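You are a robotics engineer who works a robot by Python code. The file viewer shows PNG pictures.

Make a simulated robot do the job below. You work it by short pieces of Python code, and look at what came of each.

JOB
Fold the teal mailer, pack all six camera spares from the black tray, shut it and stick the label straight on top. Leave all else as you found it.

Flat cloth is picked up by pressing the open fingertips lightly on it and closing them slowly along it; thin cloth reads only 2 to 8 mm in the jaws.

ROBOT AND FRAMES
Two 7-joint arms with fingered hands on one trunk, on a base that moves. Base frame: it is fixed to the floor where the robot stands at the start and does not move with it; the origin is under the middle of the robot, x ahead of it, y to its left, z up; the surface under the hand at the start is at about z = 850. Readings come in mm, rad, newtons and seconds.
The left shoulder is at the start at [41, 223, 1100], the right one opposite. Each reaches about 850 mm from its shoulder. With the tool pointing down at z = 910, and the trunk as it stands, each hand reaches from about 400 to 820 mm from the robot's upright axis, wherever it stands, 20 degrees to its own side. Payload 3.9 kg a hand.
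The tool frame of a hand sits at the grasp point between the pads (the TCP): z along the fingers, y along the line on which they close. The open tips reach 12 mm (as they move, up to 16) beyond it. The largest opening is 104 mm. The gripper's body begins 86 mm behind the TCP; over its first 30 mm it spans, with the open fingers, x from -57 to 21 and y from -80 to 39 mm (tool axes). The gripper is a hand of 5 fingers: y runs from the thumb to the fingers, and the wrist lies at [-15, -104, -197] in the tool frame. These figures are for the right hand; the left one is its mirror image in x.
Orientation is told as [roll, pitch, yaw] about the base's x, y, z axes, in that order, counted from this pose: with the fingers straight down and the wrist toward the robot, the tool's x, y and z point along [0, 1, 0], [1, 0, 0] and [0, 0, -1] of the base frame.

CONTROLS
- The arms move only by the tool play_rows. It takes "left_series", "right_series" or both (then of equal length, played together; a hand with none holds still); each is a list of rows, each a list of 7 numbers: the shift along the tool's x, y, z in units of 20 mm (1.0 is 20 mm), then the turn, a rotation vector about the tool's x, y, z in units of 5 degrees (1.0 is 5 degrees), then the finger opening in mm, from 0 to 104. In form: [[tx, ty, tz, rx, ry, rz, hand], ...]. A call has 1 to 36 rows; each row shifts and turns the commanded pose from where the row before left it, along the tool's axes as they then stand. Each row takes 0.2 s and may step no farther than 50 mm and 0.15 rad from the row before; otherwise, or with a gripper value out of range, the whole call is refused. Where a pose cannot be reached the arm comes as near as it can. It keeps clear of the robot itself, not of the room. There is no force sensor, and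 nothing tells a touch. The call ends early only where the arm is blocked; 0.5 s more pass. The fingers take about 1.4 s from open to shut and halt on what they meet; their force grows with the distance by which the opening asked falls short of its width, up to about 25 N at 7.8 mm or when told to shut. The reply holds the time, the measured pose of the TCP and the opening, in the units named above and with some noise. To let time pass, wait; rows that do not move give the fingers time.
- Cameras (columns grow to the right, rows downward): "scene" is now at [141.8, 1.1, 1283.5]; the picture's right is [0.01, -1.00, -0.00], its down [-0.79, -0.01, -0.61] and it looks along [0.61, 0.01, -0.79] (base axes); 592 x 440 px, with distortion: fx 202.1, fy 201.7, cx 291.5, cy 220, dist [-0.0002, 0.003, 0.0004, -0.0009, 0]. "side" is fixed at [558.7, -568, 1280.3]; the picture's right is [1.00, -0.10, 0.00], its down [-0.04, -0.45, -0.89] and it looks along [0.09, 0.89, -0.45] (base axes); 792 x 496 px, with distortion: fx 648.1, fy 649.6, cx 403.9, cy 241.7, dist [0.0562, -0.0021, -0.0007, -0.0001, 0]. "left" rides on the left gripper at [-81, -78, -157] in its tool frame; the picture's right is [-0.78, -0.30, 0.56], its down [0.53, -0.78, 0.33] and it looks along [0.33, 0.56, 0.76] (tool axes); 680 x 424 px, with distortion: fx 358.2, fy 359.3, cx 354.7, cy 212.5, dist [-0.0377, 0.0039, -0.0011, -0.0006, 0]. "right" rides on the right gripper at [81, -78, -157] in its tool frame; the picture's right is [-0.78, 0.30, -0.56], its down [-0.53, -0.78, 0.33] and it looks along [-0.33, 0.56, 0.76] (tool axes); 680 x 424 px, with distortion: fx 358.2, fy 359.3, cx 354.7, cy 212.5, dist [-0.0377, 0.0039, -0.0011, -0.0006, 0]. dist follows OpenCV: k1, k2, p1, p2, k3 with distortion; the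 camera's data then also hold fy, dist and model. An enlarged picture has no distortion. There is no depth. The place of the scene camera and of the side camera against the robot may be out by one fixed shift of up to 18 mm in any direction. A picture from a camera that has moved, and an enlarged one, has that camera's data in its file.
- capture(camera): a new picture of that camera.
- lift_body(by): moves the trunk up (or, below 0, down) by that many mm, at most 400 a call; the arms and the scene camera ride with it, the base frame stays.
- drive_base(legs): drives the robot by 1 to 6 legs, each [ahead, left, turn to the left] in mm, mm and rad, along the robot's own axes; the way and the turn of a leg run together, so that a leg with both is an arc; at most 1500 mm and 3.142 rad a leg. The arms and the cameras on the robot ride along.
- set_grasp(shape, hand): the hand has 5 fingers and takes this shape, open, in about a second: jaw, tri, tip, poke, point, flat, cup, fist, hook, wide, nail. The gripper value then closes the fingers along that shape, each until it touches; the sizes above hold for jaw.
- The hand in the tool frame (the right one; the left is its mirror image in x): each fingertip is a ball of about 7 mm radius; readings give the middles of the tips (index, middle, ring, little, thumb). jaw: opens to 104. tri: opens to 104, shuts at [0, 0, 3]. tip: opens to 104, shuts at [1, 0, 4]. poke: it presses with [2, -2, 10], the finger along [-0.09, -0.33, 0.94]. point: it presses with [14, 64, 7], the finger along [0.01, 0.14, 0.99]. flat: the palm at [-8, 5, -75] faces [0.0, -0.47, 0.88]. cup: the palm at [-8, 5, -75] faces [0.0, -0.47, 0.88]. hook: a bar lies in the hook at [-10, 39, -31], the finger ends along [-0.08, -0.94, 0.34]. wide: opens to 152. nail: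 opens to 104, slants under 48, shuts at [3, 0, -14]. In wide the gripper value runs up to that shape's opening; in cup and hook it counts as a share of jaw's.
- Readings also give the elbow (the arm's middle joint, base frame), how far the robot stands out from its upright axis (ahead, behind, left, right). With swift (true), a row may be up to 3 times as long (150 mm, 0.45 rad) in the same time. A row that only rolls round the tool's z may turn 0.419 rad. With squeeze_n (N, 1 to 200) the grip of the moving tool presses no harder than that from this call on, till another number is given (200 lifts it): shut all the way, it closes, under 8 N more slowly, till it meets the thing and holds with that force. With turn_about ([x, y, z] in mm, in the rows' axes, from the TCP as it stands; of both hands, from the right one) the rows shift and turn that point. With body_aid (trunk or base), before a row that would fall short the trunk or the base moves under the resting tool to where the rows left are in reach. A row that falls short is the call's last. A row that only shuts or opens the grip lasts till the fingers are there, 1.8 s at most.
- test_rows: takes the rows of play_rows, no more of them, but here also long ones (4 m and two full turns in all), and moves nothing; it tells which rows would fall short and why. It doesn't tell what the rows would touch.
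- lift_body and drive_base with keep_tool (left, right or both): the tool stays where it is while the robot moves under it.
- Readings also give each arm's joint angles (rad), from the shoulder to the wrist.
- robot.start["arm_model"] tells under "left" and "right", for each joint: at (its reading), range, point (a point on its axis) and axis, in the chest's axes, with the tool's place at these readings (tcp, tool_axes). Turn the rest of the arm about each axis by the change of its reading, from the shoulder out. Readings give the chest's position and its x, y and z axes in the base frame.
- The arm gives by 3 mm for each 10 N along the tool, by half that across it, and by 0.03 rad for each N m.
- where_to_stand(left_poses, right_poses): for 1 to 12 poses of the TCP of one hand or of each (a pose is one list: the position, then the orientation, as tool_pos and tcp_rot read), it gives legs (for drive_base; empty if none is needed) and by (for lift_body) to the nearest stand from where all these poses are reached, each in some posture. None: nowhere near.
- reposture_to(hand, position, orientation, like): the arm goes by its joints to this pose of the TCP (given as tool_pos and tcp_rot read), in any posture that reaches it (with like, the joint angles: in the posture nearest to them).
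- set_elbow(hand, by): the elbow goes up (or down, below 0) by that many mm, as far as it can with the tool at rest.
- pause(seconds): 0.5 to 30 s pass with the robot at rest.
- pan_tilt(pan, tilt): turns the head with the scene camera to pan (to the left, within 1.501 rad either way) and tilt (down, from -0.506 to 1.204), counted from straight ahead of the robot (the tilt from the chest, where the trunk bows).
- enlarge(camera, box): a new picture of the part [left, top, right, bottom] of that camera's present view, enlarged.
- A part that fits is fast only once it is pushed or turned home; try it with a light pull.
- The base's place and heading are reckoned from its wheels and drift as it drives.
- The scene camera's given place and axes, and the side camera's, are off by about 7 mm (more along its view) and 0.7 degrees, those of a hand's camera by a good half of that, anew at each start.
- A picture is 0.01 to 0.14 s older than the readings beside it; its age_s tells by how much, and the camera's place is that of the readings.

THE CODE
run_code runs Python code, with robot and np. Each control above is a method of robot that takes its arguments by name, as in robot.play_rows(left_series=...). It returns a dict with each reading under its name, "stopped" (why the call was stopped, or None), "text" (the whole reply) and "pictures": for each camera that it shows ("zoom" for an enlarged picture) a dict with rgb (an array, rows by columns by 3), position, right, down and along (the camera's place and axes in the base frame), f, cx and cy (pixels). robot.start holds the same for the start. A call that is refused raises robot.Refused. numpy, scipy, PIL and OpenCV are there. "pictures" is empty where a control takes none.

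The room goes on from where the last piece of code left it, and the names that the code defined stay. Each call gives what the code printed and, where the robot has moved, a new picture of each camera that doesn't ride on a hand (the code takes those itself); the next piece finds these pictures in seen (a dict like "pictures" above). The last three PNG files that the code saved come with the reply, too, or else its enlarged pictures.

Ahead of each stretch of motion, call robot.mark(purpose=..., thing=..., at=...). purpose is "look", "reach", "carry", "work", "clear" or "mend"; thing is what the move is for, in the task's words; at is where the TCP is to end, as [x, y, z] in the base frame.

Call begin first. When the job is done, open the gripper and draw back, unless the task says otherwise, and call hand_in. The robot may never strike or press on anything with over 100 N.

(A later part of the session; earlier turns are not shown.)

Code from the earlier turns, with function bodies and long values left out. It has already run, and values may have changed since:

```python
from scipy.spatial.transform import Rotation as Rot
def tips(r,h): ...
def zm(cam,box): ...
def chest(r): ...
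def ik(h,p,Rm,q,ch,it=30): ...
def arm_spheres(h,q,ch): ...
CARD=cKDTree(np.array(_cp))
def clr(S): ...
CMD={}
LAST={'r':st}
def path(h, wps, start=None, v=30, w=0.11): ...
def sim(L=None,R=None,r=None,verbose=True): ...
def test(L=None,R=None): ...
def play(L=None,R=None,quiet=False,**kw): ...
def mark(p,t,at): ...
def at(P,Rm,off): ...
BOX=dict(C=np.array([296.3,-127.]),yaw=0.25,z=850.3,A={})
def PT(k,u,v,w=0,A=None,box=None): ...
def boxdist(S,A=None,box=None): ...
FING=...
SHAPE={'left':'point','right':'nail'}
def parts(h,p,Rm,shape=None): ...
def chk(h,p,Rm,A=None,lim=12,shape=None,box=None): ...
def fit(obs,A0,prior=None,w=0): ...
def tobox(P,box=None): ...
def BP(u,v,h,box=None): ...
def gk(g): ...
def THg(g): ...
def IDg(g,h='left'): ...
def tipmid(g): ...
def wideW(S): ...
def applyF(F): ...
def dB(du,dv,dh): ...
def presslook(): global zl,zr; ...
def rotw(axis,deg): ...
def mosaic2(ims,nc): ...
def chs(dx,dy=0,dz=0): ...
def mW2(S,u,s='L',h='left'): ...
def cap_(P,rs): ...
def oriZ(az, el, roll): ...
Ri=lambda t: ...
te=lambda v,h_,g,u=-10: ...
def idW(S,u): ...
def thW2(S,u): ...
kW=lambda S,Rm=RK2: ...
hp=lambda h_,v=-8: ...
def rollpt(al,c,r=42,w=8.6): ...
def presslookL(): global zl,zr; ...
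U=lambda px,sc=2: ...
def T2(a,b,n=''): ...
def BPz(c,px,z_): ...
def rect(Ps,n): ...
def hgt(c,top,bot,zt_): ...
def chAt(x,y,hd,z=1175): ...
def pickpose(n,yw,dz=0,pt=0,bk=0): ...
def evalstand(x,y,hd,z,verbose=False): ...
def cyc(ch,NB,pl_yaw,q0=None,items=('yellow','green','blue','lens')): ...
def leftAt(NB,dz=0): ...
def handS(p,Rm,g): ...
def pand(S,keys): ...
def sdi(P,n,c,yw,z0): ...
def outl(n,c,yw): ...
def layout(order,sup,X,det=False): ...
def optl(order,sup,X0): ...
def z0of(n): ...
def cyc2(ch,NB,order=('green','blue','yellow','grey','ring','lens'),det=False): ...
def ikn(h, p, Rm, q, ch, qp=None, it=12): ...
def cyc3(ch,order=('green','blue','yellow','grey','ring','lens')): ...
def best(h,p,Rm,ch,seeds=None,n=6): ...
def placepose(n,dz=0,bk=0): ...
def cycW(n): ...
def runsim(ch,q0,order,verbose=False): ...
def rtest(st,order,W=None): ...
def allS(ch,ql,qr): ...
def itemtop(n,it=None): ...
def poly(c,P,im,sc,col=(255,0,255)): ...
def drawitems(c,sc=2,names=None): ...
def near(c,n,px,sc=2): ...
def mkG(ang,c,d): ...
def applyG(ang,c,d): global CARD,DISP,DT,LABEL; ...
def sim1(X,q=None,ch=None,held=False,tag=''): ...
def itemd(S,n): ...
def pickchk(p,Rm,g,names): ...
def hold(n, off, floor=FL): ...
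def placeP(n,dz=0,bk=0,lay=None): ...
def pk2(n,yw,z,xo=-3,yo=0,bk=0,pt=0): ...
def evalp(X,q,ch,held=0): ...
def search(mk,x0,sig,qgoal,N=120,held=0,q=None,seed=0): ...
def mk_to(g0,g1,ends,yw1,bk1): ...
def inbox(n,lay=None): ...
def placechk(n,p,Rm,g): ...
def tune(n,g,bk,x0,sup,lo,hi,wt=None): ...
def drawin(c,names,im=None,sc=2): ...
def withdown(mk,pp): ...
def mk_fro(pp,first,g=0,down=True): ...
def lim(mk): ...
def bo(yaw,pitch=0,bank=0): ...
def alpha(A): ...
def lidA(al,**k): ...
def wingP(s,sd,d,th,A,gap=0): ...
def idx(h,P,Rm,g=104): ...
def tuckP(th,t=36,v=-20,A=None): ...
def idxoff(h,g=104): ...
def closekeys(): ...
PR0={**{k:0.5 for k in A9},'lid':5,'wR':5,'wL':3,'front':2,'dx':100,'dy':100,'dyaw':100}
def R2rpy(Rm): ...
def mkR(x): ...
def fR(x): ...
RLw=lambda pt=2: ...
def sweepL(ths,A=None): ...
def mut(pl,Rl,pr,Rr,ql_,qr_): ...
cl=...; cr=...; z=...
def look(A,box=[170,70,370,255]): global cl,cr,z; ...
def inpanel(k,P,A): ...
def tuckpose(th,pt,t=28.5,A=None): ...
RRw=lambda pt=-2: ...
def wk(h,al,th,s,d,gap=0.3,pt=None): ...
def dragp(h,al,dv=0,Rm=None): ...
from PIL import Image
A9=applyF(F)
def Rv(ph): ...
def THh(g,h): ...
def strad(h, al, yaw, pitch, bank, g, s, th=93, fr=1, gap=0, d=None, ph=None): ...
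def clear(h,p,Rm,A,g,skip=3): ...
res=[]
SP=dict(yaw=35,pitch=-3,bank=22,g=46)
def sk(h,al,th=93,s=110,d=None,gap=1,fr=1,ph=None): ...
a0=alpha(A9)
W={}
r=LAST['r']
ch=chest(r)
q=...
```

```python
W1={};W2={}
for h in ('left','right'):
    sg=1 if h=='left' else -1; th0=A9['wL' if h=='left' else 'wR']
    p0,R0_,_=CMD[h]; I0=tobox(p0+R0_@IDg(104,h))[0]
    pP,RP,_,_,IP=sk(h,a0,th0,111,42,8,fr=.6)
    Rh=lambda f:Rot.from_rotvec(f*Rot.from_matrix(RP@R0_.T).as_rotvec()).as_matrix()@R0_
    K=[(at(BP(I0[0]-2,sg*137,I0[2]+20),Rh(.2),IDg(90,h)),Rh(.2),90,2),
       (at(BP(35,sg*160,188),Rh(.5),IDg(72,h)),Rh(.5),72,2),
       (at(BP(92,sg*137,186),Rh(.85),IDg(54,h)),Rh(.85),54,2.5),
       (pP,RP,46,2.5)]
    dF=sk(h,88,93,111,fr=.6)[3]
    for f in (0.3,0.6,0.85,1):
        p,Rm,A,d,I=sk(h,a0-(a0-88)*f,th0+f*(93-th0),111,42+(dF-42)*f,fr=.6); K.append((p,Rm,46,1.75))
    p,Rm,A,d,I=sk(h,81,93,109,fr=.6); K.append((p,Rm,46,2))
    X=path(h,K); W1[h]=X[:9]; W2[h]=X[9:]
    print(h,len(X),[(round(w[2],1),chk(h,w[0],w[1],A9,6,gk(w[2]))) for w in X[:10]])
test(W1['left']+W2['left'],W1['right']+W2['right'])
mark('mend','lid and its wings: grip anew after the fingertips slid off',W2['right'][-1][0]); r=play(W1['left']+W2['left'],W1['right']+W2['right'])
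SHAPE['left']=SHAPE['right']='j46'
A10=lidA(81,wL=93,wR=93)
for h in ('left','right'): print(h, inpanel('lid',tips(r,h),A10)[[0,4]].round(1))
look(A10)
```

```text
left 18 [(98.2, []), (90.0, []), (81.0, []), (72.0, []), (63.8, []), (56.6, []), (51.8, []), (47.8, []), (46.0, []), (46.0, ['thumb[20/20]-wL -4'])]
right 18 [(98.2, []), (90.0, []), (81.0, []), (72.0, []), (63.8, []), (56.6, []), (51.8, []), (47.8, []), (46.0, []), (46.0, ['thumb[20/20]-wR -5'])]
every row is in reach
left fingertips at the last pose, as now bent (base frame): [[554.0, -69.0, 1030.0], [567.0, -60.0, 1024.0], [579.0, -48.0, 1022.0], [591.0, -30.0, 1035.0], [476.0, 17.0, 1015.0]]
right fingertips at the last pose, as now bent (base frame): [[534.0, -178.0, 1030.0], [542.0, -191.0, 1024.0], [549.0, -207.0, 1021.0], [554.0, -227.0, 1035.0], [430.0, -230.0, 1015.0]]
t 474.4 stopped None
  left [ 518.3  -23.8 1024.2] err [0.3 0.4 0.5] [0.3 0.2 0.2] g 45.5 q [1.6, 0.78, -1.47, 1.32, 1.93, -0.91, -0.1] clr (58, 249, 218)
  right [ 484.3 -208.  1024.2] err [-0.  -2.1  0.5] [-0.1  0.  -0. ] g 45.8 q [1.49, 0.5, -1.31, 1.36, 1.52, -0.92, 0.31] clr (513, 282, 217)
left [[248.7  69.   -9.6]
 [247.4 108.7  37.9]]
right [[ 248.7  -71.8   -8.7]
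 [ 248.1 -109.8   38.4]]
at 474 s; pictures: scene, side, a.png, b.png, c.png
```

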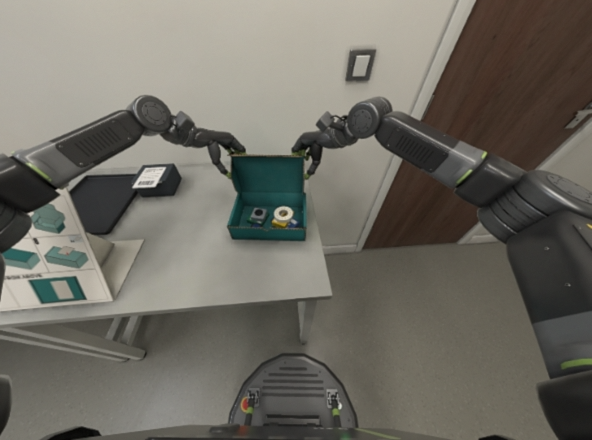

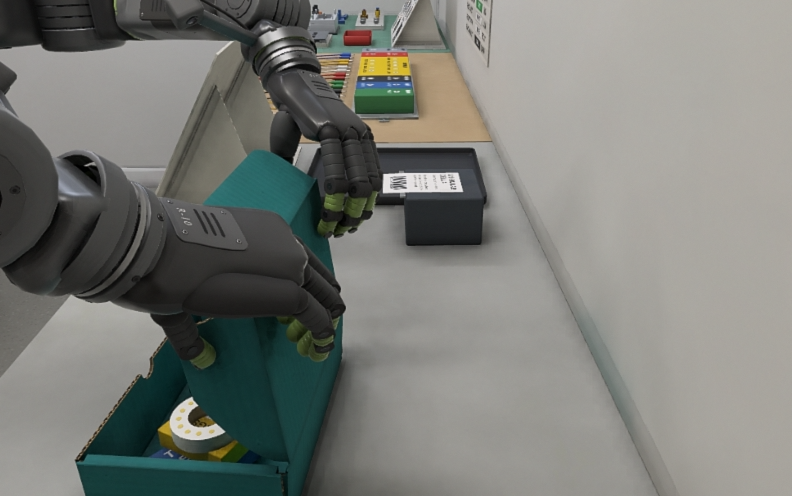

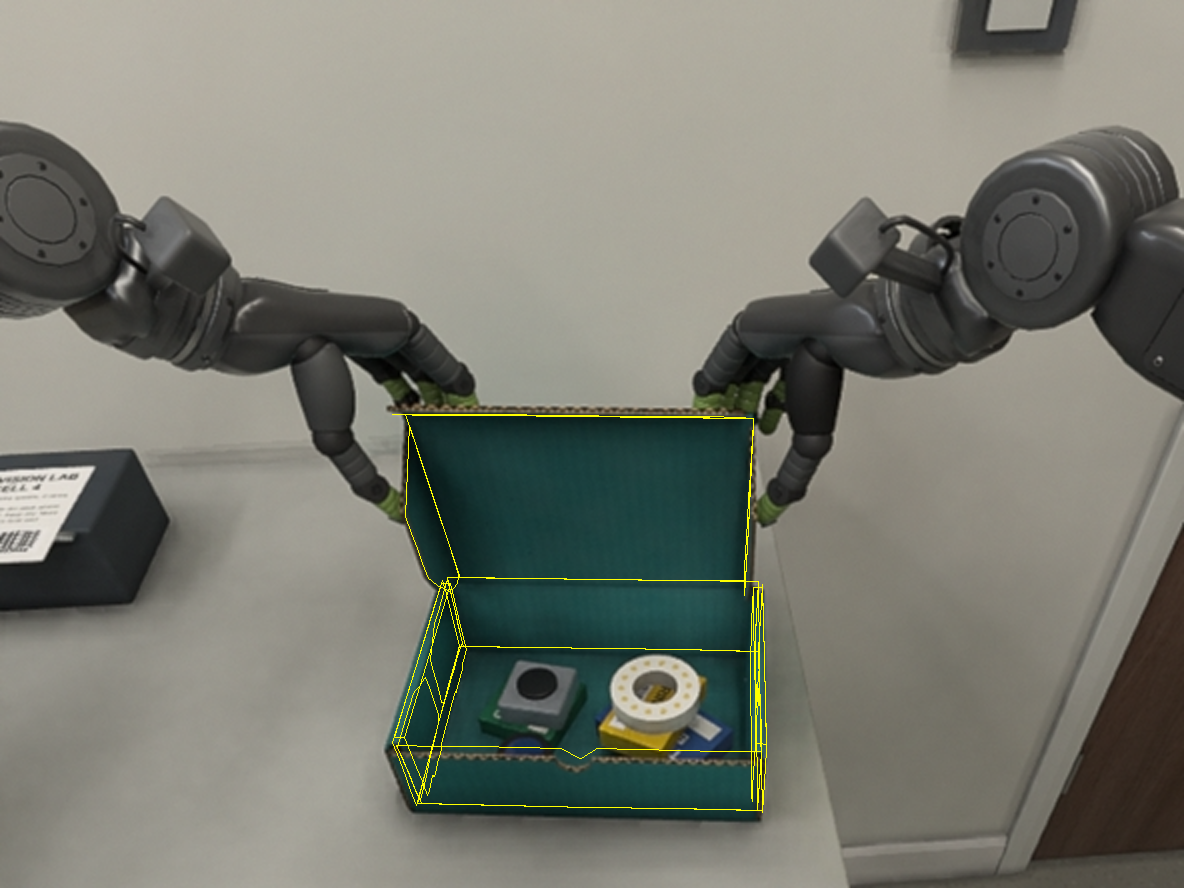

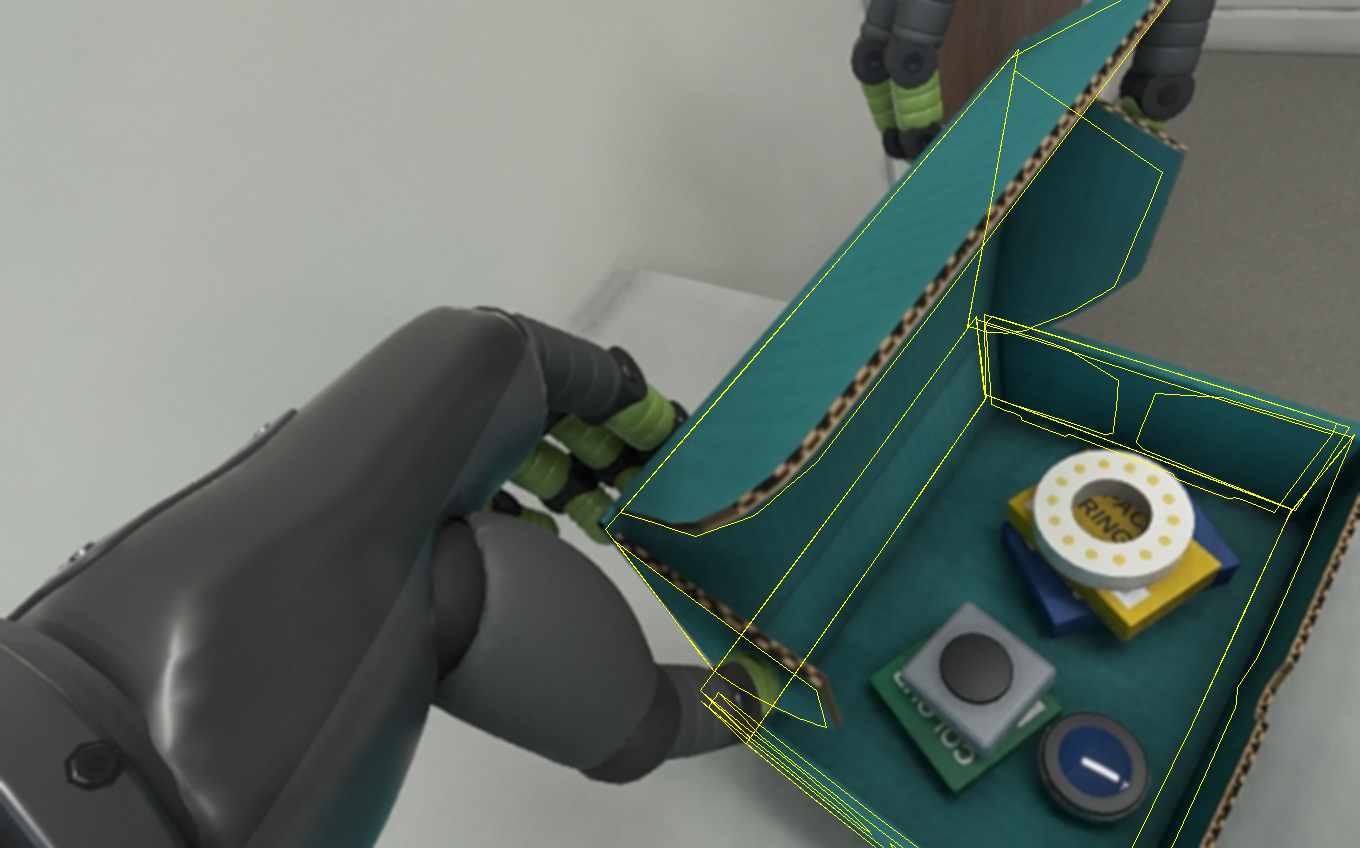

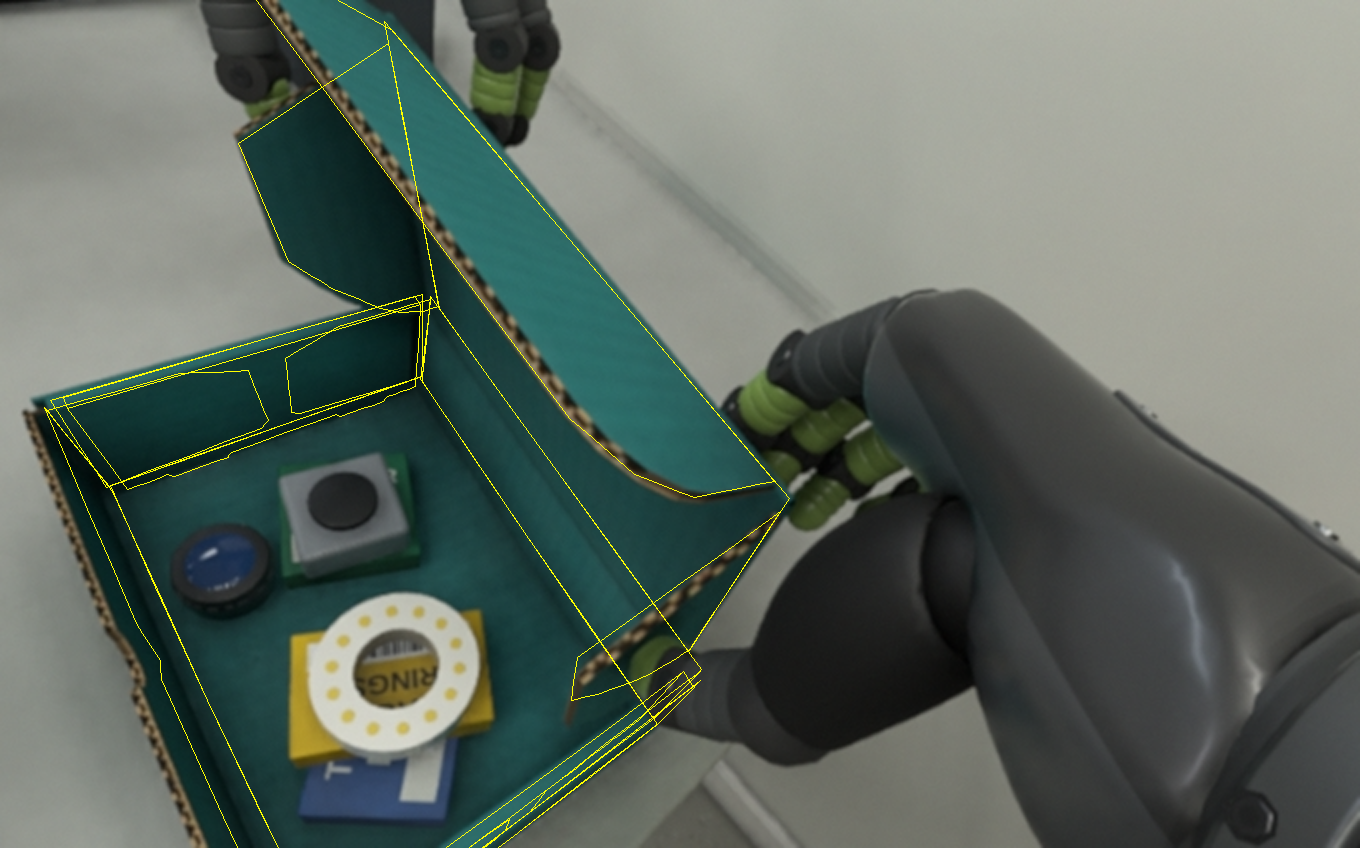

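```python
oL=(cl,2,[('lid',282.5,101.3,603,526),('wL',256,156.5,821,679),('wL',202,156.5,837,721),('wR',256,-156.5,1185,150),('wR',202,-156.5,1141,272),('lid',282.5,-101.3,1022,40),('base',73.5,-103,1003,405),('front',-138.5,10,1290,668)][:7])
oR=(cr,2,[('lid',282.5,-101.3,792,497),('wR',256,-156.5,581,680),('wR',202,-156.5,568,720),('wL',256,156.5,236,133),('wL',202,156.5,280,258),('front',-138.5,111,27,412),('base',73.5,103,411,385)])
oZ=(z,2,[('base',-73.5,113.3,412,810),('base',-73.5,-113.3,761,818),('front',-138.5,111,388,751),('front',-138.5,-111,762,762)])
X0={**A10,'dx':0,'dy':0,'dyaw':0}
for o in ([oL],[oR],[oL,oR],[oL,oR,oZ]): F=fit(o,X0,prior={**PR0,'wL':20,'wR':20,'lid':10,'back':1.0,'tuck':1,'front':1})
zs=zm('side',[215,420,325,490]); Image.fromarray(zs['rgb']).resize((1188,744),Image.LANCZOS).save('a.png')
z2=zm('scene',[280,160,330,210]); z3=zm('scene',[210,160,260,210]); Image.fromarray(np.hstack([z3['rgb'],z2['rgb']])).resize((1776,660),Image.LANCZOS).save('b.png')
```

```text
{'back': 85.6, 'lid': 9.5, 'front': 86.6, 'oR': 90.0, 'sR': 84.0, 'iR': 96.0, 'eBR': 90.0, 'eFR': 90.0, 'eFL': 90.0, 'eBL': 90.0, 'oL': 90.1, 'sL': 84.0, 'iL': 96.0, 'wR': 88.4, 'wL': 93.5, 'tuck': 49.0, 'dx': -10.0, 'dy': 0.1, 'dyaw': -0.9} rms 1.45 max 3.9
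{'back': 86.0, 'lid': 10.1, 'front': 87.1, 'oR': 90.0, 'sR': 84.0, 'iR': 96.0, 'eBR': 90.0, 'eFR': 90.0, 'eFL': 90.0, 'eBL': 90.0, 'oL': 90.1, 'sL': 84.0, 'iL': 96.0, 'wR': 87.5, 'wL': 94.2, 'tuck': 49.0, 'dx': -6.7, 'dy': 1.8, 'dyaw': -0.4} rms 1.7 max 4.9
{'back': 85.9, 'lid': 9.3, 'front': 88.1, 'oR': 90.0, 'sR': 84.0, 'iR': 96.0, 'eBR': 90.0, 'eFR': 90.0, 'eFL': 90.0, 'eBL': 90.0, 'oL': 90.1, 'sL': 84.0, 'iL': 96.0, 'wR': 87.4, 'wL': 94.6, 'tuck': 49.0, 'dx': -9.1, 'dy': 1.3, 'dyaw': -0.7} rms 1.84 max 6.4
{'back': 86.8, 'lid': 8.7, 'front': 87.3, 'oR': 90.0, 'sR': 84.0, 'iR': 96.0, 'eBR': 90.0, 'eFR': 90.0, 'eFL': 90.0, 'eBL': 90.0, 'oL': 90.1, 'sL': 84.0, 'iL': 96.0, 'wR': 86.9, 'wL': 95.0, 'tuck': 49.0, 'dx': -7.5, 'dy': 1.4, 'dyaw': -0.7} rms 1.76 max 5.6
at 474 s; pictures: a.png, b.png
```

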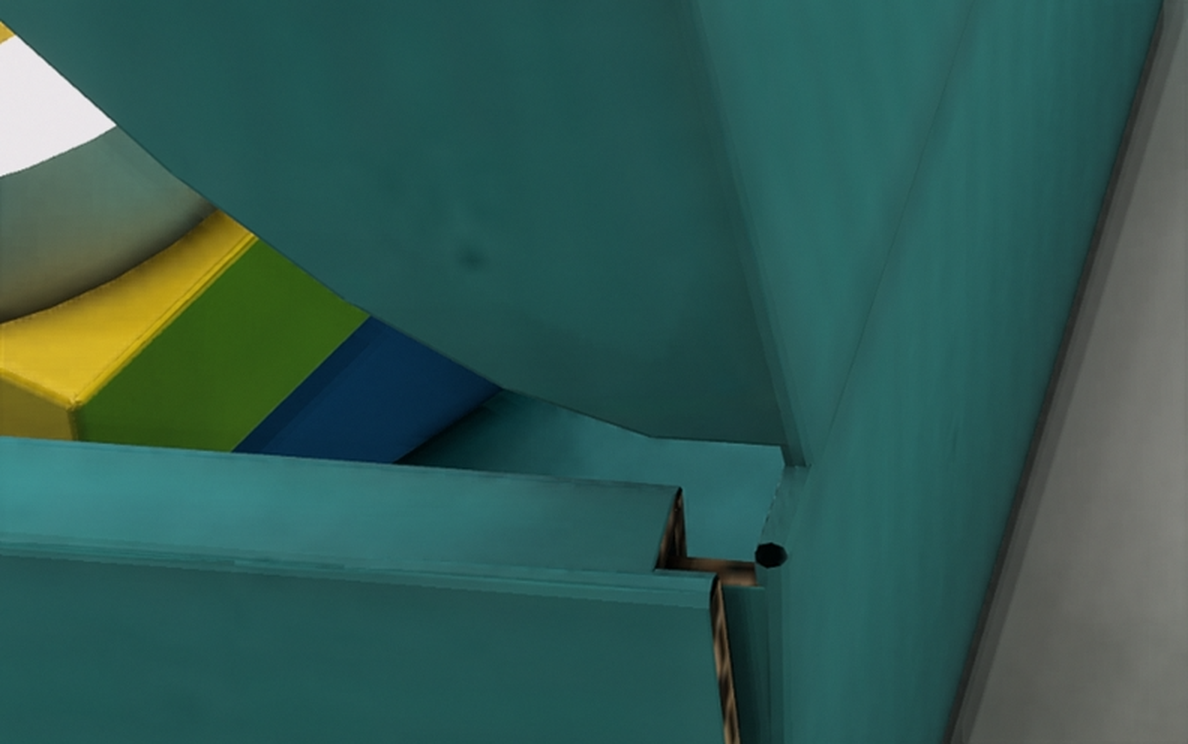

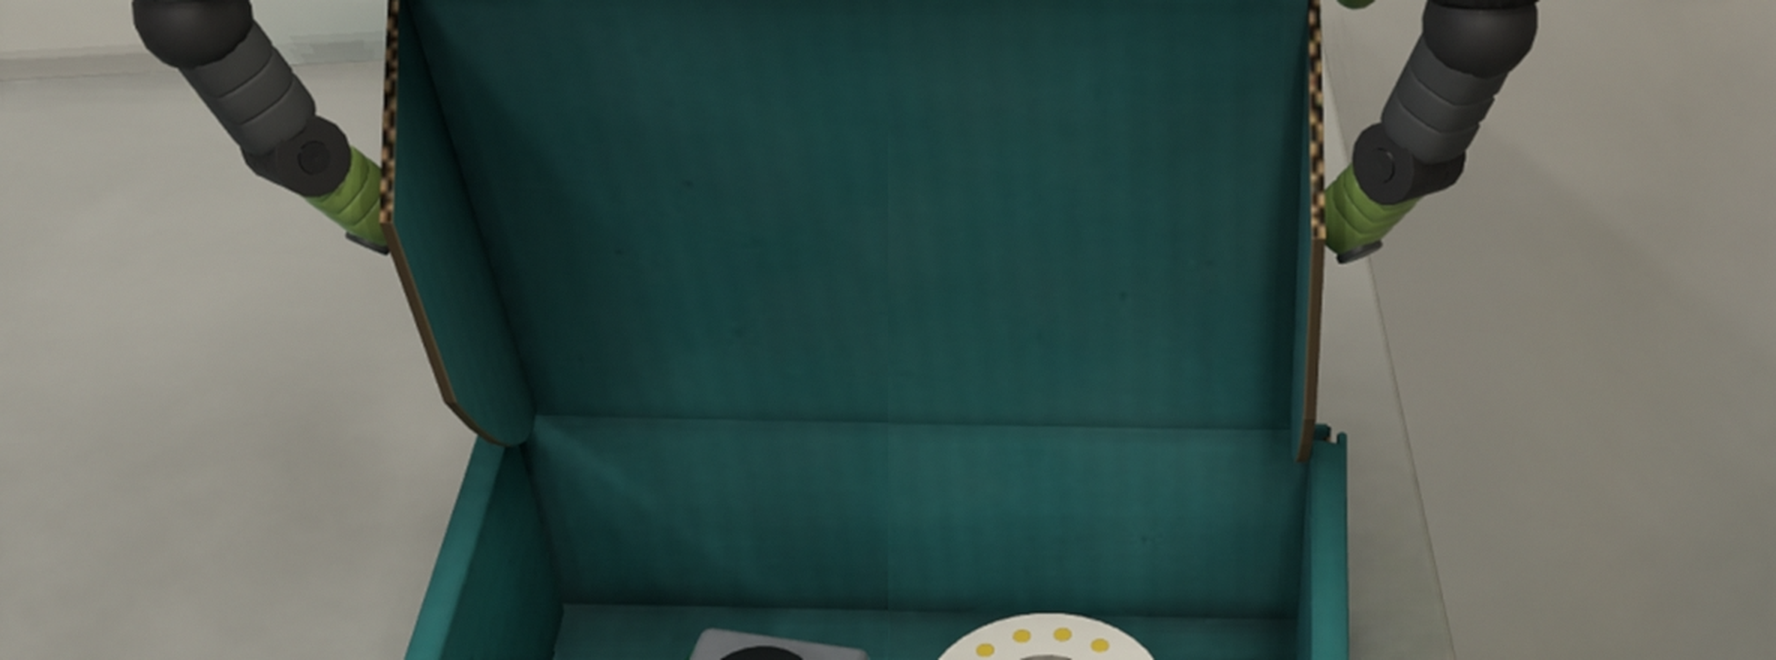

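```python
F.update(dx=-8.2,dy=1.3,dyaw=-0.7,back=86.2,lid=9.2); A9=applyF(F); a1=alpha(A9); print(a1,BOX['yaw'],BOX['C'])
def follow(h,al,ds=0,dv=0,dn=0,fr=1,a_=None,start=None):
    a_=a1 if a_ is None else a_; p,Rm,_=start or CMD[h]; off=(IDg(46,h)+THh(46,h))/2
    q=inpanel('lid',p+Rm@off,lidA(a_))[0]+[ds,dv,dn]; R2=Rv(fr*(al-a_))@Rm
    return at(PT('lid',*q,lidA(al)),R2,off),R2
for h in ('left','right'): print(h, inpanel('lid',tips(LAST['r'],h),A9)[[0,4]].round(1))
KK={}
for h,dv in (('left',0),('right',3.5)):
    KK[h]=[(*follow(h,al,ds,dv*f),46,2) for al,ds,f in ((a1-1.5,-4,.7),(a1-6.5,-9,1),(a1-12.5,-14,1),(66,-19,1))]
    for al,ds in ((66,-19),(50,-22),(40,-22)):
        p,Rm=follow(h,al,ds,dv,fr=1 if al>60 else .8); print(h,al,chk(h,p,Rm,lidA(al,wL=92,wR=92),8))
WL=path('left',KK['left']); WR=path('right',KK['right']); print(sim(WL,WR))
```

```text
84.6 -11.200000000000001 [ 445.767 -105.03 ]
left [[248.3  70.2 -10.1]
 [244.1 109.3  37.8]]
right [[ 248.2  -70.6  -10.9]
 [ 244.6 -109.2   35.7]]
left 66 ['index[18/18]-lid 0', 'thumb[20/20]-wL -0', 'body[11/41]-lid 7', 'body[11/41]-tuck 7']
left 50 ['index[18/18]-lid 1', 'thumb[20/20]-wL -0', 'body[11/41]-lid 6']
left 40 ['index[18/18]-lid 1', 'thumb[20/20]-wL -0', 'body[11/41]-lid 7']
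right 66 ['index[18/18]-lid 2', 'thumb[20/20]-wR -5', 'body[11/41]-lid 6', 'body[11/41]-tuck 6']
right 50 ['index[18/18]-lid 2', 'thumb[20/20]-wR -5', 'body[11/41]-lid 7', 'body[11/41]-tuck 8']
right 40 ['index[18/18]-lid 2', 'thumb[20/20]-wR -5']
sim rows 8 card,wall,table,jointmargin,err {'left': [55.0, 249.0, 195.0, 0.84, 0.0], 'right': [496.0, 283.0, 196.0, 0.8, 0.0]} mutual 177
{'left': array([ 1.487,  0.973, -1.519,  1.678,  1.652, -0.486, -0.031]), 'right': array([ 1.38 ,  0.638, -1.37 ,  1.712,  0.985, -0.674,  0.621])}
at 474 s; pictures: none, as the robot has not moved
```

```python
mark('work','draw the lid down with its wings in',WR[-1][0]); r=play(WL,WR)
A10=lidA(66,wL=94,wR=93)
for h in ('left','right'): print(h, inpanel('lid',tips(r,h),A10)[[0,4]].round(1))
look(A10)
```

```text
t 476.5 stopped None
  left [493.3 -18.2 994.7] err [0.4 1.1 1.2] [0.1 0.1 0. ] g 45.4 q [1.49, 0.97, -1.52, 1.68, 1.66, -0.49, -0.03] clr (59, 296, 197)
  right [ 459.  -198.7  995.3] err [-0.8 -1.2  1.1] [ 0.1  0.3 -0. ] g 46.3 q [1.38, 0.64, -1.37, 1.72, 0.99, -0.68, 0.62] clr (498, 331, 197)
left [[230.5  72.4  -9.5]
 [226.1 110.5  39.1]]
right [[ 230.6  -65.2  -11.8]
 [ 226.4 -106.1   36.2]]
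at 477 s; pictures: scene, side, a.png, b.png, c.png
```

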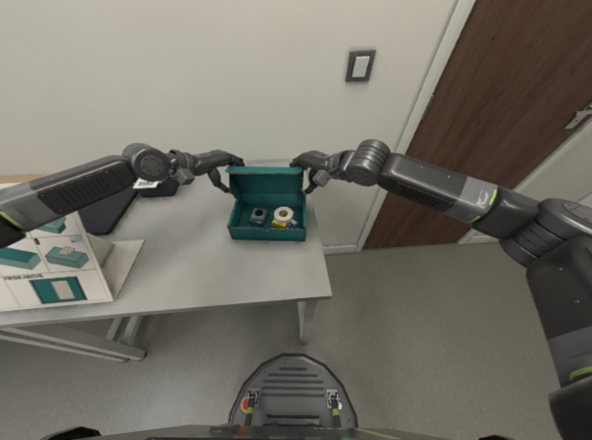

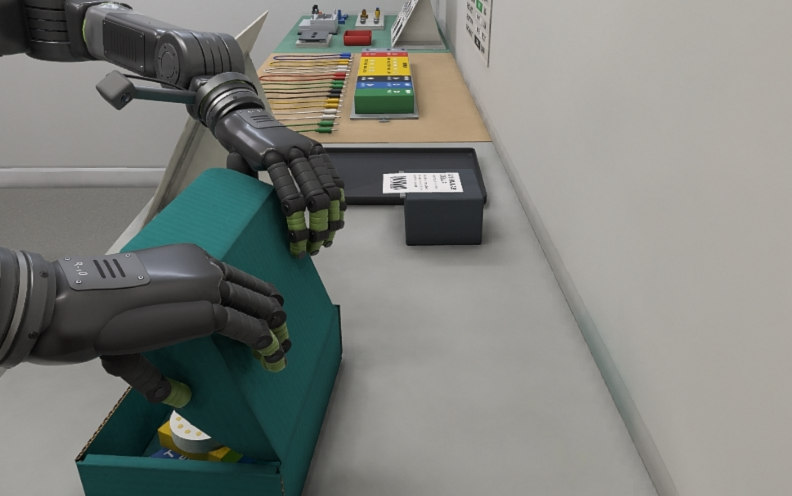

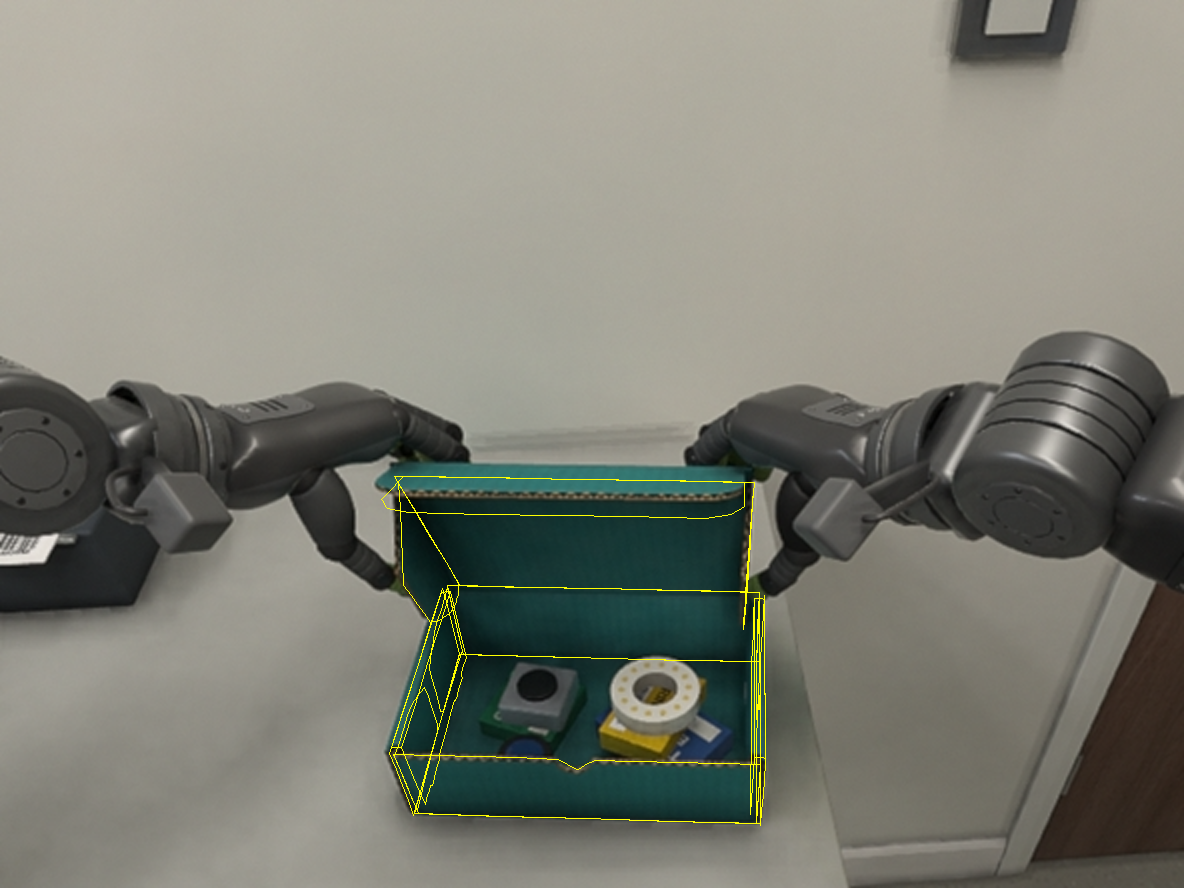

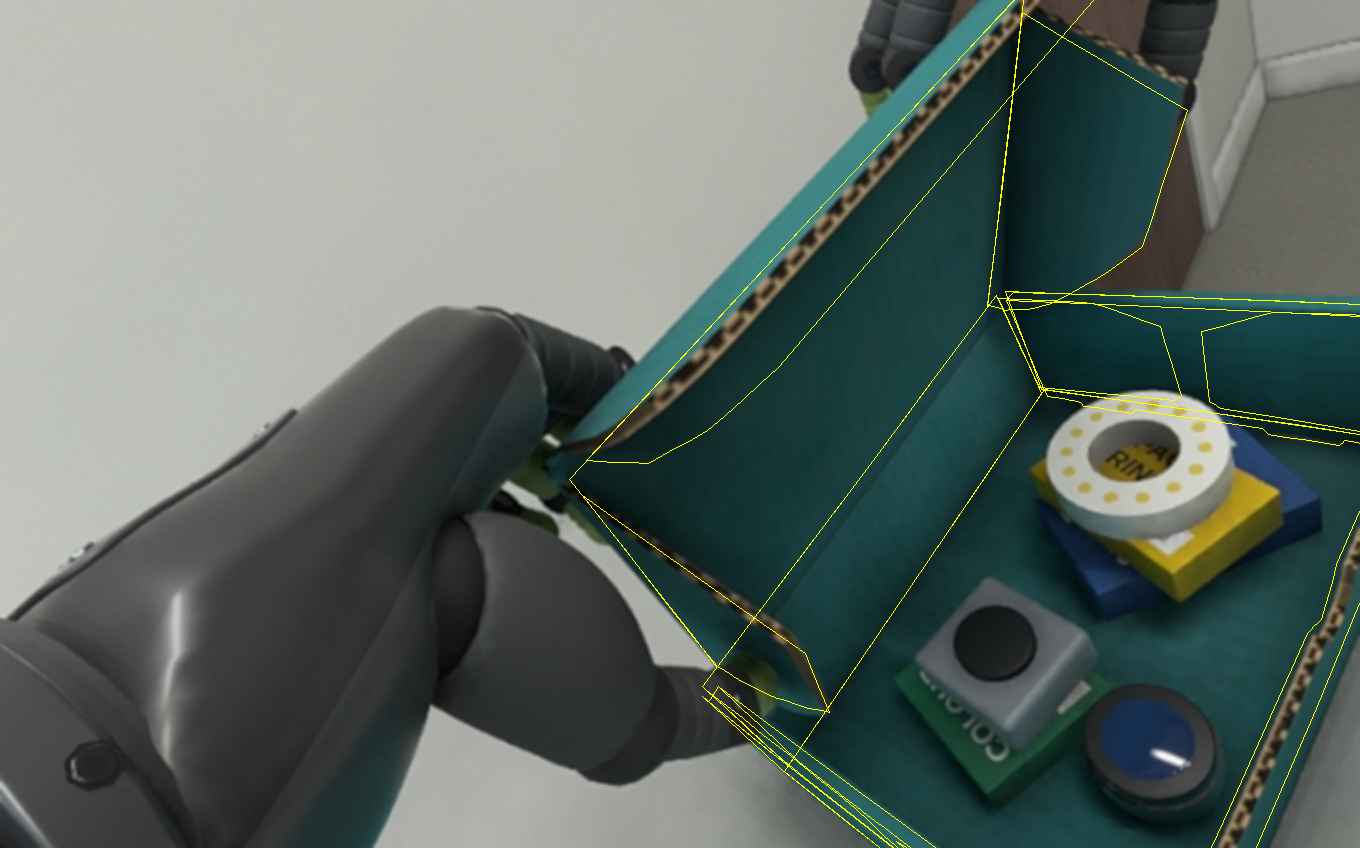

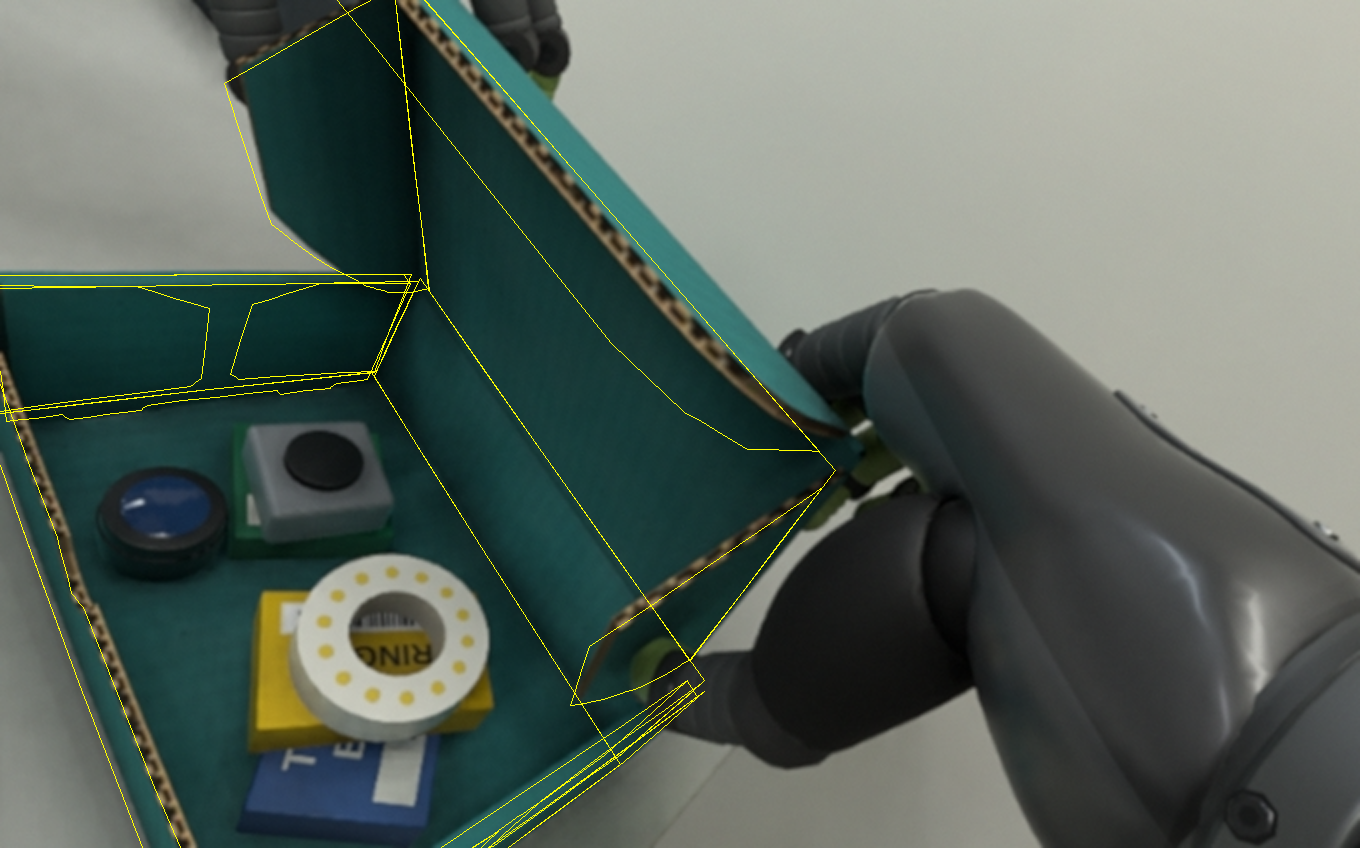

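```python
oL=(cl,2,[('lid',282.5,101.3,549,462),('wL',256,156.5,783,633),('wL',202,156.5,826,706),('wR',256,-156.5,1187,83),('wR',202,-156.5,1147,238),('base',73.5,-104,1043,389)])
oR=(cr,2,[('lid',282.5,-101.3,858,447),('wR',256,-156.5,615,626),('wR',202,-156.5,583,694),('wL',256,156.5,238,66),('wL',202,156.5,270,208),('base',73.5,104,375,373)])
oZ=(z,2,[('base',-73.5,113.3,413,811),('base',-73.5,-113.3,759,820),('front',-138.5,111,388,752),('front',-138.5,-111,762,764)])
X0={**A10,'dx':0,'dy':0,'dyaw':0}
F=fit([oL,oR,oZ],X0,prior={**PR0,'wL':20,'wR':20,'lid':10,'back':1.0,'tuck':1,'front':1,'dx':2,'dy':2,'dyaw':1})
zs=zm('side',[205,415,315,485]); Image.fromarray(zs['rgb']).resize((1188,744),Image.LANCZOS).save('a.png')
z2=zm('scene',[280,165,330,215]); z3=zm('scene',[210,165,260,215]); Image.fromarray(np.hstack([z3['rgb'],z2['rgb']])).resize((1776,660),Image.LANCZOS).save('b.png')
z2=zm('left',[470,100,590,175]); z3=zm('right',[120,95,240,170]); Image.fromarray(np.hstack([z3['rgb'],z2['rgb']])).save('c.png')
```

```text
{'back': 88.9, 'lid': 21.1, 'front': 88.1, 'oR': 90.0, 'sR': 84.0, 'iR': 96.0, 'eBR': 90.0, 'eFR': 90.0, 'eFL': 90.0, 'eBL': 90.0, 'oL': 90.1, 'sL': 84.0, 'iL': 96.0, 'wR': 91.7, 'wL': 94.3, 'tuck': 49.0, 'dx': -0.8, 'dy': 0.6, 'dyaw': -0.1} rms 2.08 max 6.8
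at 477 s; pictures: a.png, b.png, c.png
```

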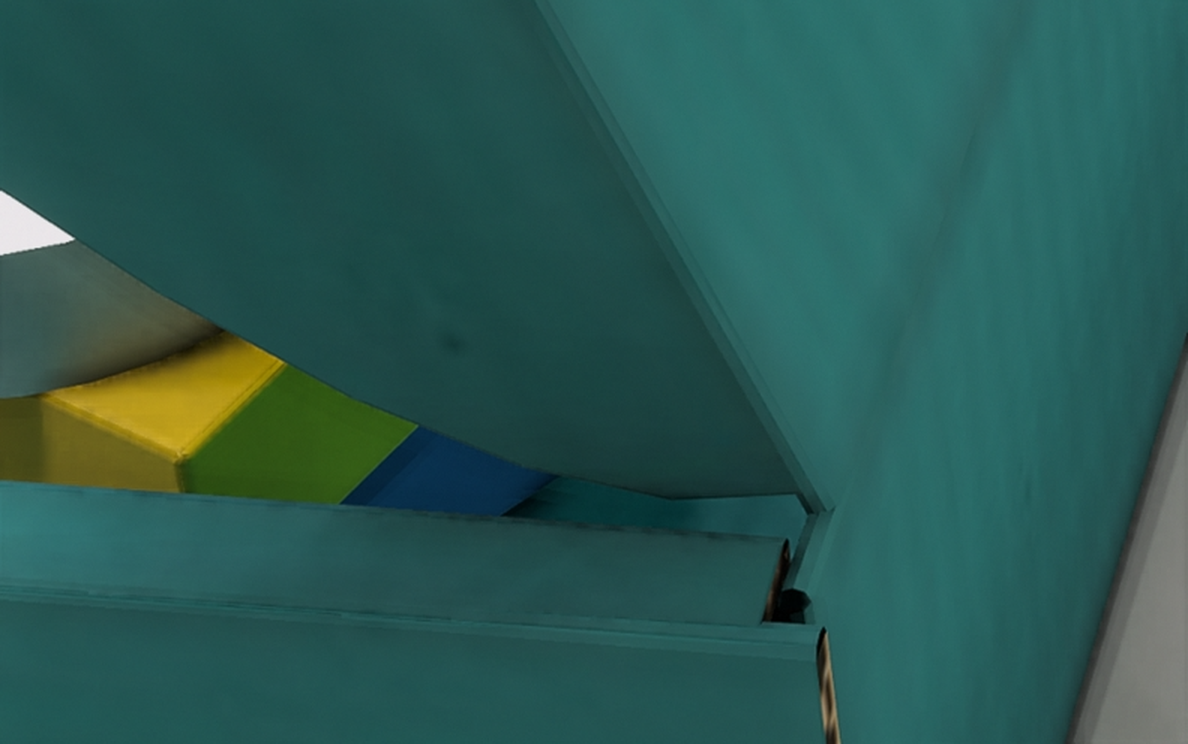

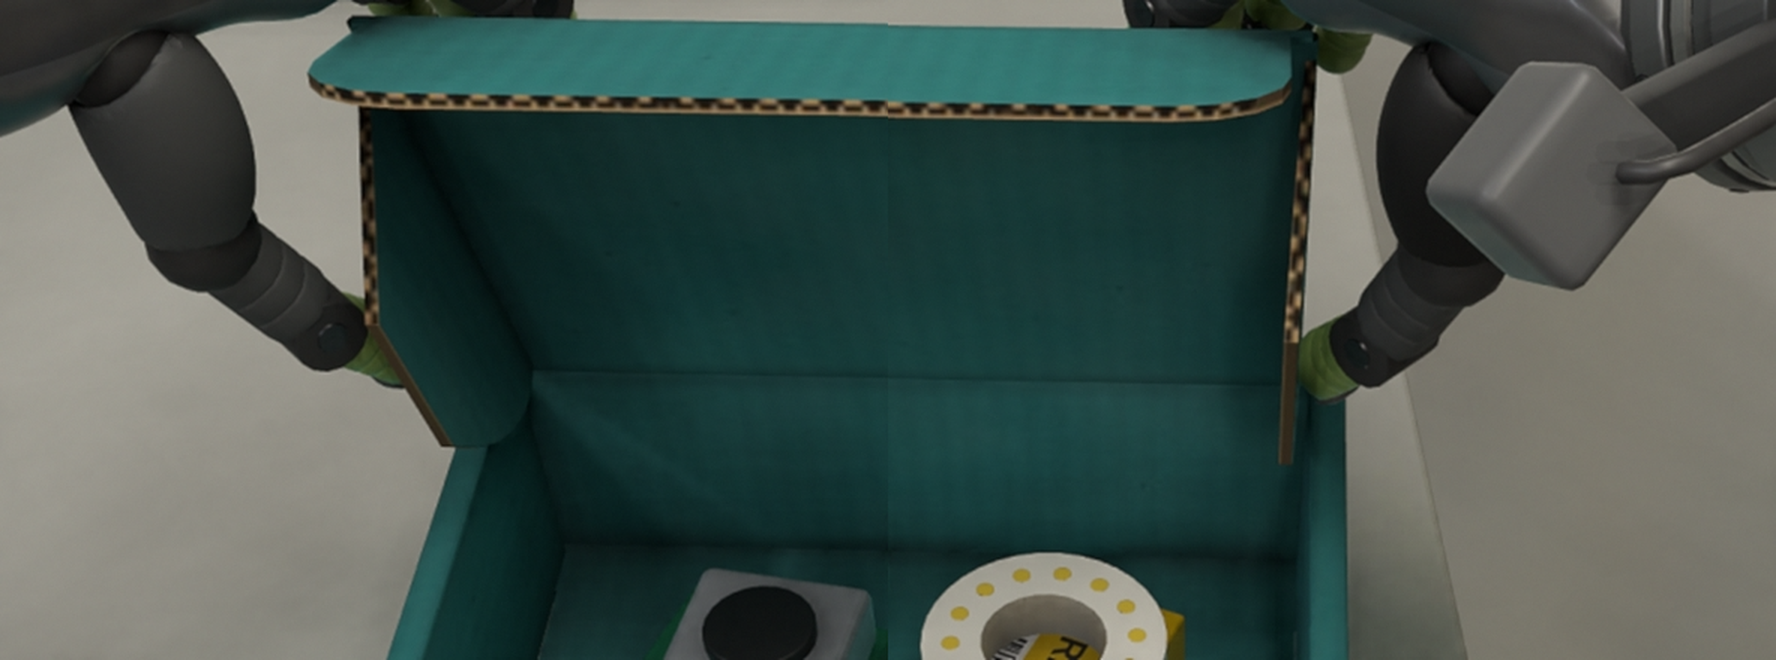

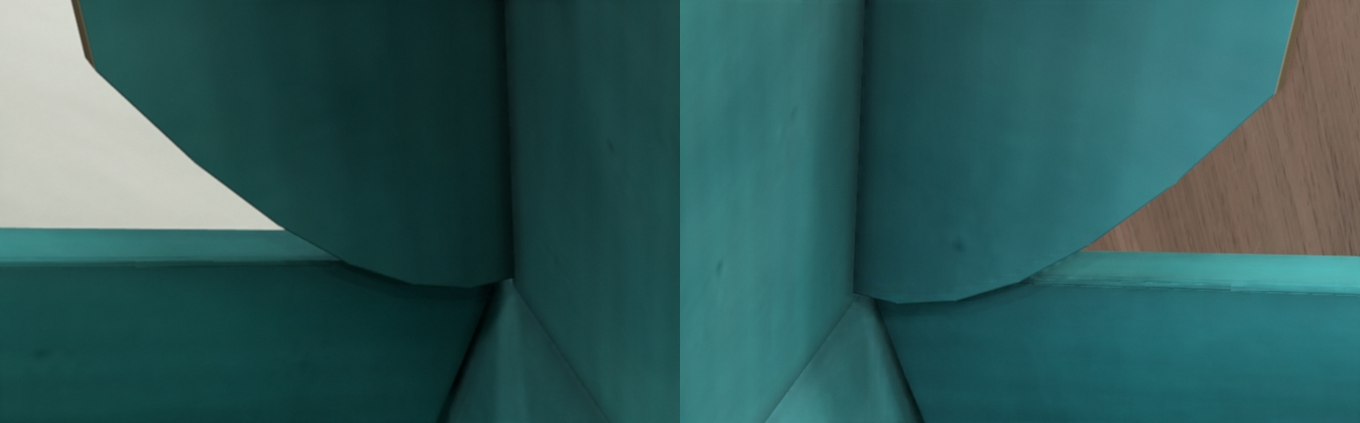

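```python
F.update(back=89.3,lid=21.5); A9=applyF(F); a1=alpha(A9); print(a1)
for h in ('left','right'): print(h, inpanel('lid',tips(LAST['r'],h),A9)[[0,4]].round(1))
KK={}
for h in ('left','right'):
    KK[h]=[(*follow(h,al,ds,0,fr=.75),46,2.5) for al,ds in ((61,-2.5),(52,-3.5),(44,-2.5),(37,0))]
    for al,ds in ((61,-2.5),(52,-3.5),(44,-2.5),(37,0)):
        p,Rm=follow(h,al,ds,0,fr=.75); print(h,al,chk(h,p,Rm,lidA(al,wL=92,wR=92),9))
WL=path('left',KK['left']); WR=path('right',KK['right']); print(sim(WL,WR))
```

```text
69.2
left [[229.2  72.1  -8.3]
 [222.1 110.1  40.1]]
right [[ 229.3  -65.6  -10.9]
 [ 222.5 -106.5   36.8]]
left 61 ['index[18/18]-lid -1', 'index[4/18]-tuck 7', 'mid[20/20]-lid 9', 'thumb[20/20]-wL -0', 'body[11/41]-lid 2', 'body[11/41]-tuck 3', 'body[11/41]-wL 9']
left 52 ['index[18/18]-lid -0', 'index[3/18]-tuck 9', 'mid[20/20]-lid 9', 'thumb[20/20]-wL -0', 'body[11/41]-lid 1', 'body[11/41]-tuck 3', 'body[11/41]-wL 8']
left 44 ['index[18/18]-lid -0', 'mid[20/20]-lid 8', 'thumb[20/20]-wL -0', 'body[11/41]-lid 2', 'body[11/41]-tuck 5', 'body[11/41]-wL 9']
left 37 ['index[18/18]-lid -0', 'mid[20/20]-lid 8', 'thumb[20/20]-wL -0', 'body[11/41]-lid 5', 'body[11/41]-tuck 7']
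right 61 ['index[18/18]-lid 1', 'thumb[20/20]-wR -4', 'body[11/41]-lid 1', 'body[11/41]-tuck 2', 'body[11/41]-wR 8']
right 52 ['index[18/18]-lid 1', 'thumb[20/20]-wR -4', 'body[11/41]-lid 1', 'body[11/41]-tuck 2', 'body[11/41]-wR 8']
right 44 ['index[18/18]-lid 2', 'thumb[20/20]-wR -4', 'body[11/41]-lid 3', 'body[11/41]-tuck 4', 'body[11/41]-wR 9']
right 37 ['index[18/18]-lid 2', 'thumb[20/20]-wR -4', 'body[11/41]-lid 6', 'body[11/41]-tuck 7']
sim rows 10 card,wall,table,jointmargin,err {'left': [58.0, 300.0, 126.0, 0.6, 0.0], 'right': [487.0, 333.0, 124.0, 0.56, 0.0]} mutual 177
{'left': array([ 0.897,  1.073, -1.113,  1.915,  0.607, -0.163,  0.469]), 'right': array([ 0.964,  0.686, -1.2  ,  1.956,  0.097, -0.596,  0.864])}
at 477 s; pictures: none, as the robot has not moved
```

```python
KK={}
for h in ('left','right'):
    ks=((61,-1.5,.7),(52,-1,.6),(44,0,.55),(37,1.5,.5))
    KK[h]=[(*follow(h,al,ds,0,fr=fr),46,2.5) for al,ds,fr in ks]
    for al,ds,fr in ks:
        p,Rm=follow(h,al,ds,0,fr=fr); print(h,al,chk(h,p,Rm,lidA(al,wL=92,wR=92),7),inpanel('lid',[p+Rm@IDg(46,h),p+Rm@THh(46,h)],lidA(al)).round().tolist())
WL=path('left',KK['left']); WR=path('right',KK['right']); print(sim(WL,WR))
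mark('work','draw the lid down with its wings in',WR[-1][0]); r=play(WL,WR)
A10=lidA(37,wL=92,wR=91)
for h in ('left','right'): print(h, inpanel('lid',tips(r,h),A10)[[0,4]].round(1))
look(A10)
```

```text
left 61 ['index[18/18]-lid -1', 'thumb[20/20]-wL -0', 'body[11/41]-lid 3', 'body[11/41]-tuck 3'] [[226.0, 71.0, -8.0], [221.0, 109.0, 40.0]]
left 52 ['index[18/18]-lid -0', 'thumb[20/20]-wL -0', 'body[11/41]-lid 4', 'body[11/41]-tuck 6'] [[224.0, 71.0, -8.0], [223.0, 109.0, 40.0]]
left 44 ['index[18/18]-lid -0', 'thumb[20/20]-wL -0', 'body[11/41]-lid 6'] [[224.0, 71.0, -8.0], [226.0, 109.0, 40.0]]
left 37 ['index[18/18]-lid -1', 'mid[20/20]-lid 7', 'thumb[20/20]-wL -0'] [[223.0, 71.0, -8.0], [229.0, 109.0, 40.0]]
right 61 ['index[18/18]-lid 1', 'thumb[20/20]-wR -4', 'body[11/41]-lid 2', 'body[11/41]-tuck 3'] [[226.0, -66.0, -10.0], [221.0, -105.0, 37.0]]
right 52 ['index[18/18]-lid 2', 'thumb[20/20]-wR -4', 'body[11/41]-lid 4', 'body[11/41]-tuck 5'] [[224.0, -66.0, -10.0], [223.0, -105.0, 37.0]]
right 44 ['index[18/18]-lid 2', 'thumb[20/20]-wR -4'] [[224.0, -66.0, -10.0], [226.0, -105.0, 37.0]]
right 37 ['index[18/18]-lid 1', 'thumb[20/20]-wR -4'] [[223.0, -66.0, -10.0], [229.0, -105.0, 37.0]]
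sim rows 10 card,wall,table,jointmargin,err {'left': [58.0, 300.0, 151.0, 0.62, 0.0], 'right': [488.0, 333.0, 148.0, 0.58, 0.1]} mutual 177
{'left': array([ 1.164,  1.094, -1.37 ,  1.897,  0.878, -0.209,  0.404]), 'right': array([ 1.081,  0.695, -1.264,  1.937,  0.33 , -0.637,  0.843])}
t 479.0 stopped None
  left [458.7 -11.5 960. ] err [0.1 0.9 1.1] [-0.  0. -0.] g 45.3 q [1.15, 1.1, -1.35, 1.91, 0.88, -0.22, 0.4] clr (64, 351, 153)
  right [ 424.  -191.5  961.2] err [-0.8 -1.   0.4] [0.2 0.2 0. ] g 46.1 q [1.07, 0.7, -1.25, 1.95, 0.33, -0.64, 0.84] clr (488, 387, 149)
left [[223.7  71.9  -8.6]
 [230.2 109.9  39.9]]
right [[ 223.7  -66.6   -9.8]
 [ 229.9 -106.3   36.8]]
at 479 s; pictures: scene, side, a.png, b.png, c.png
```

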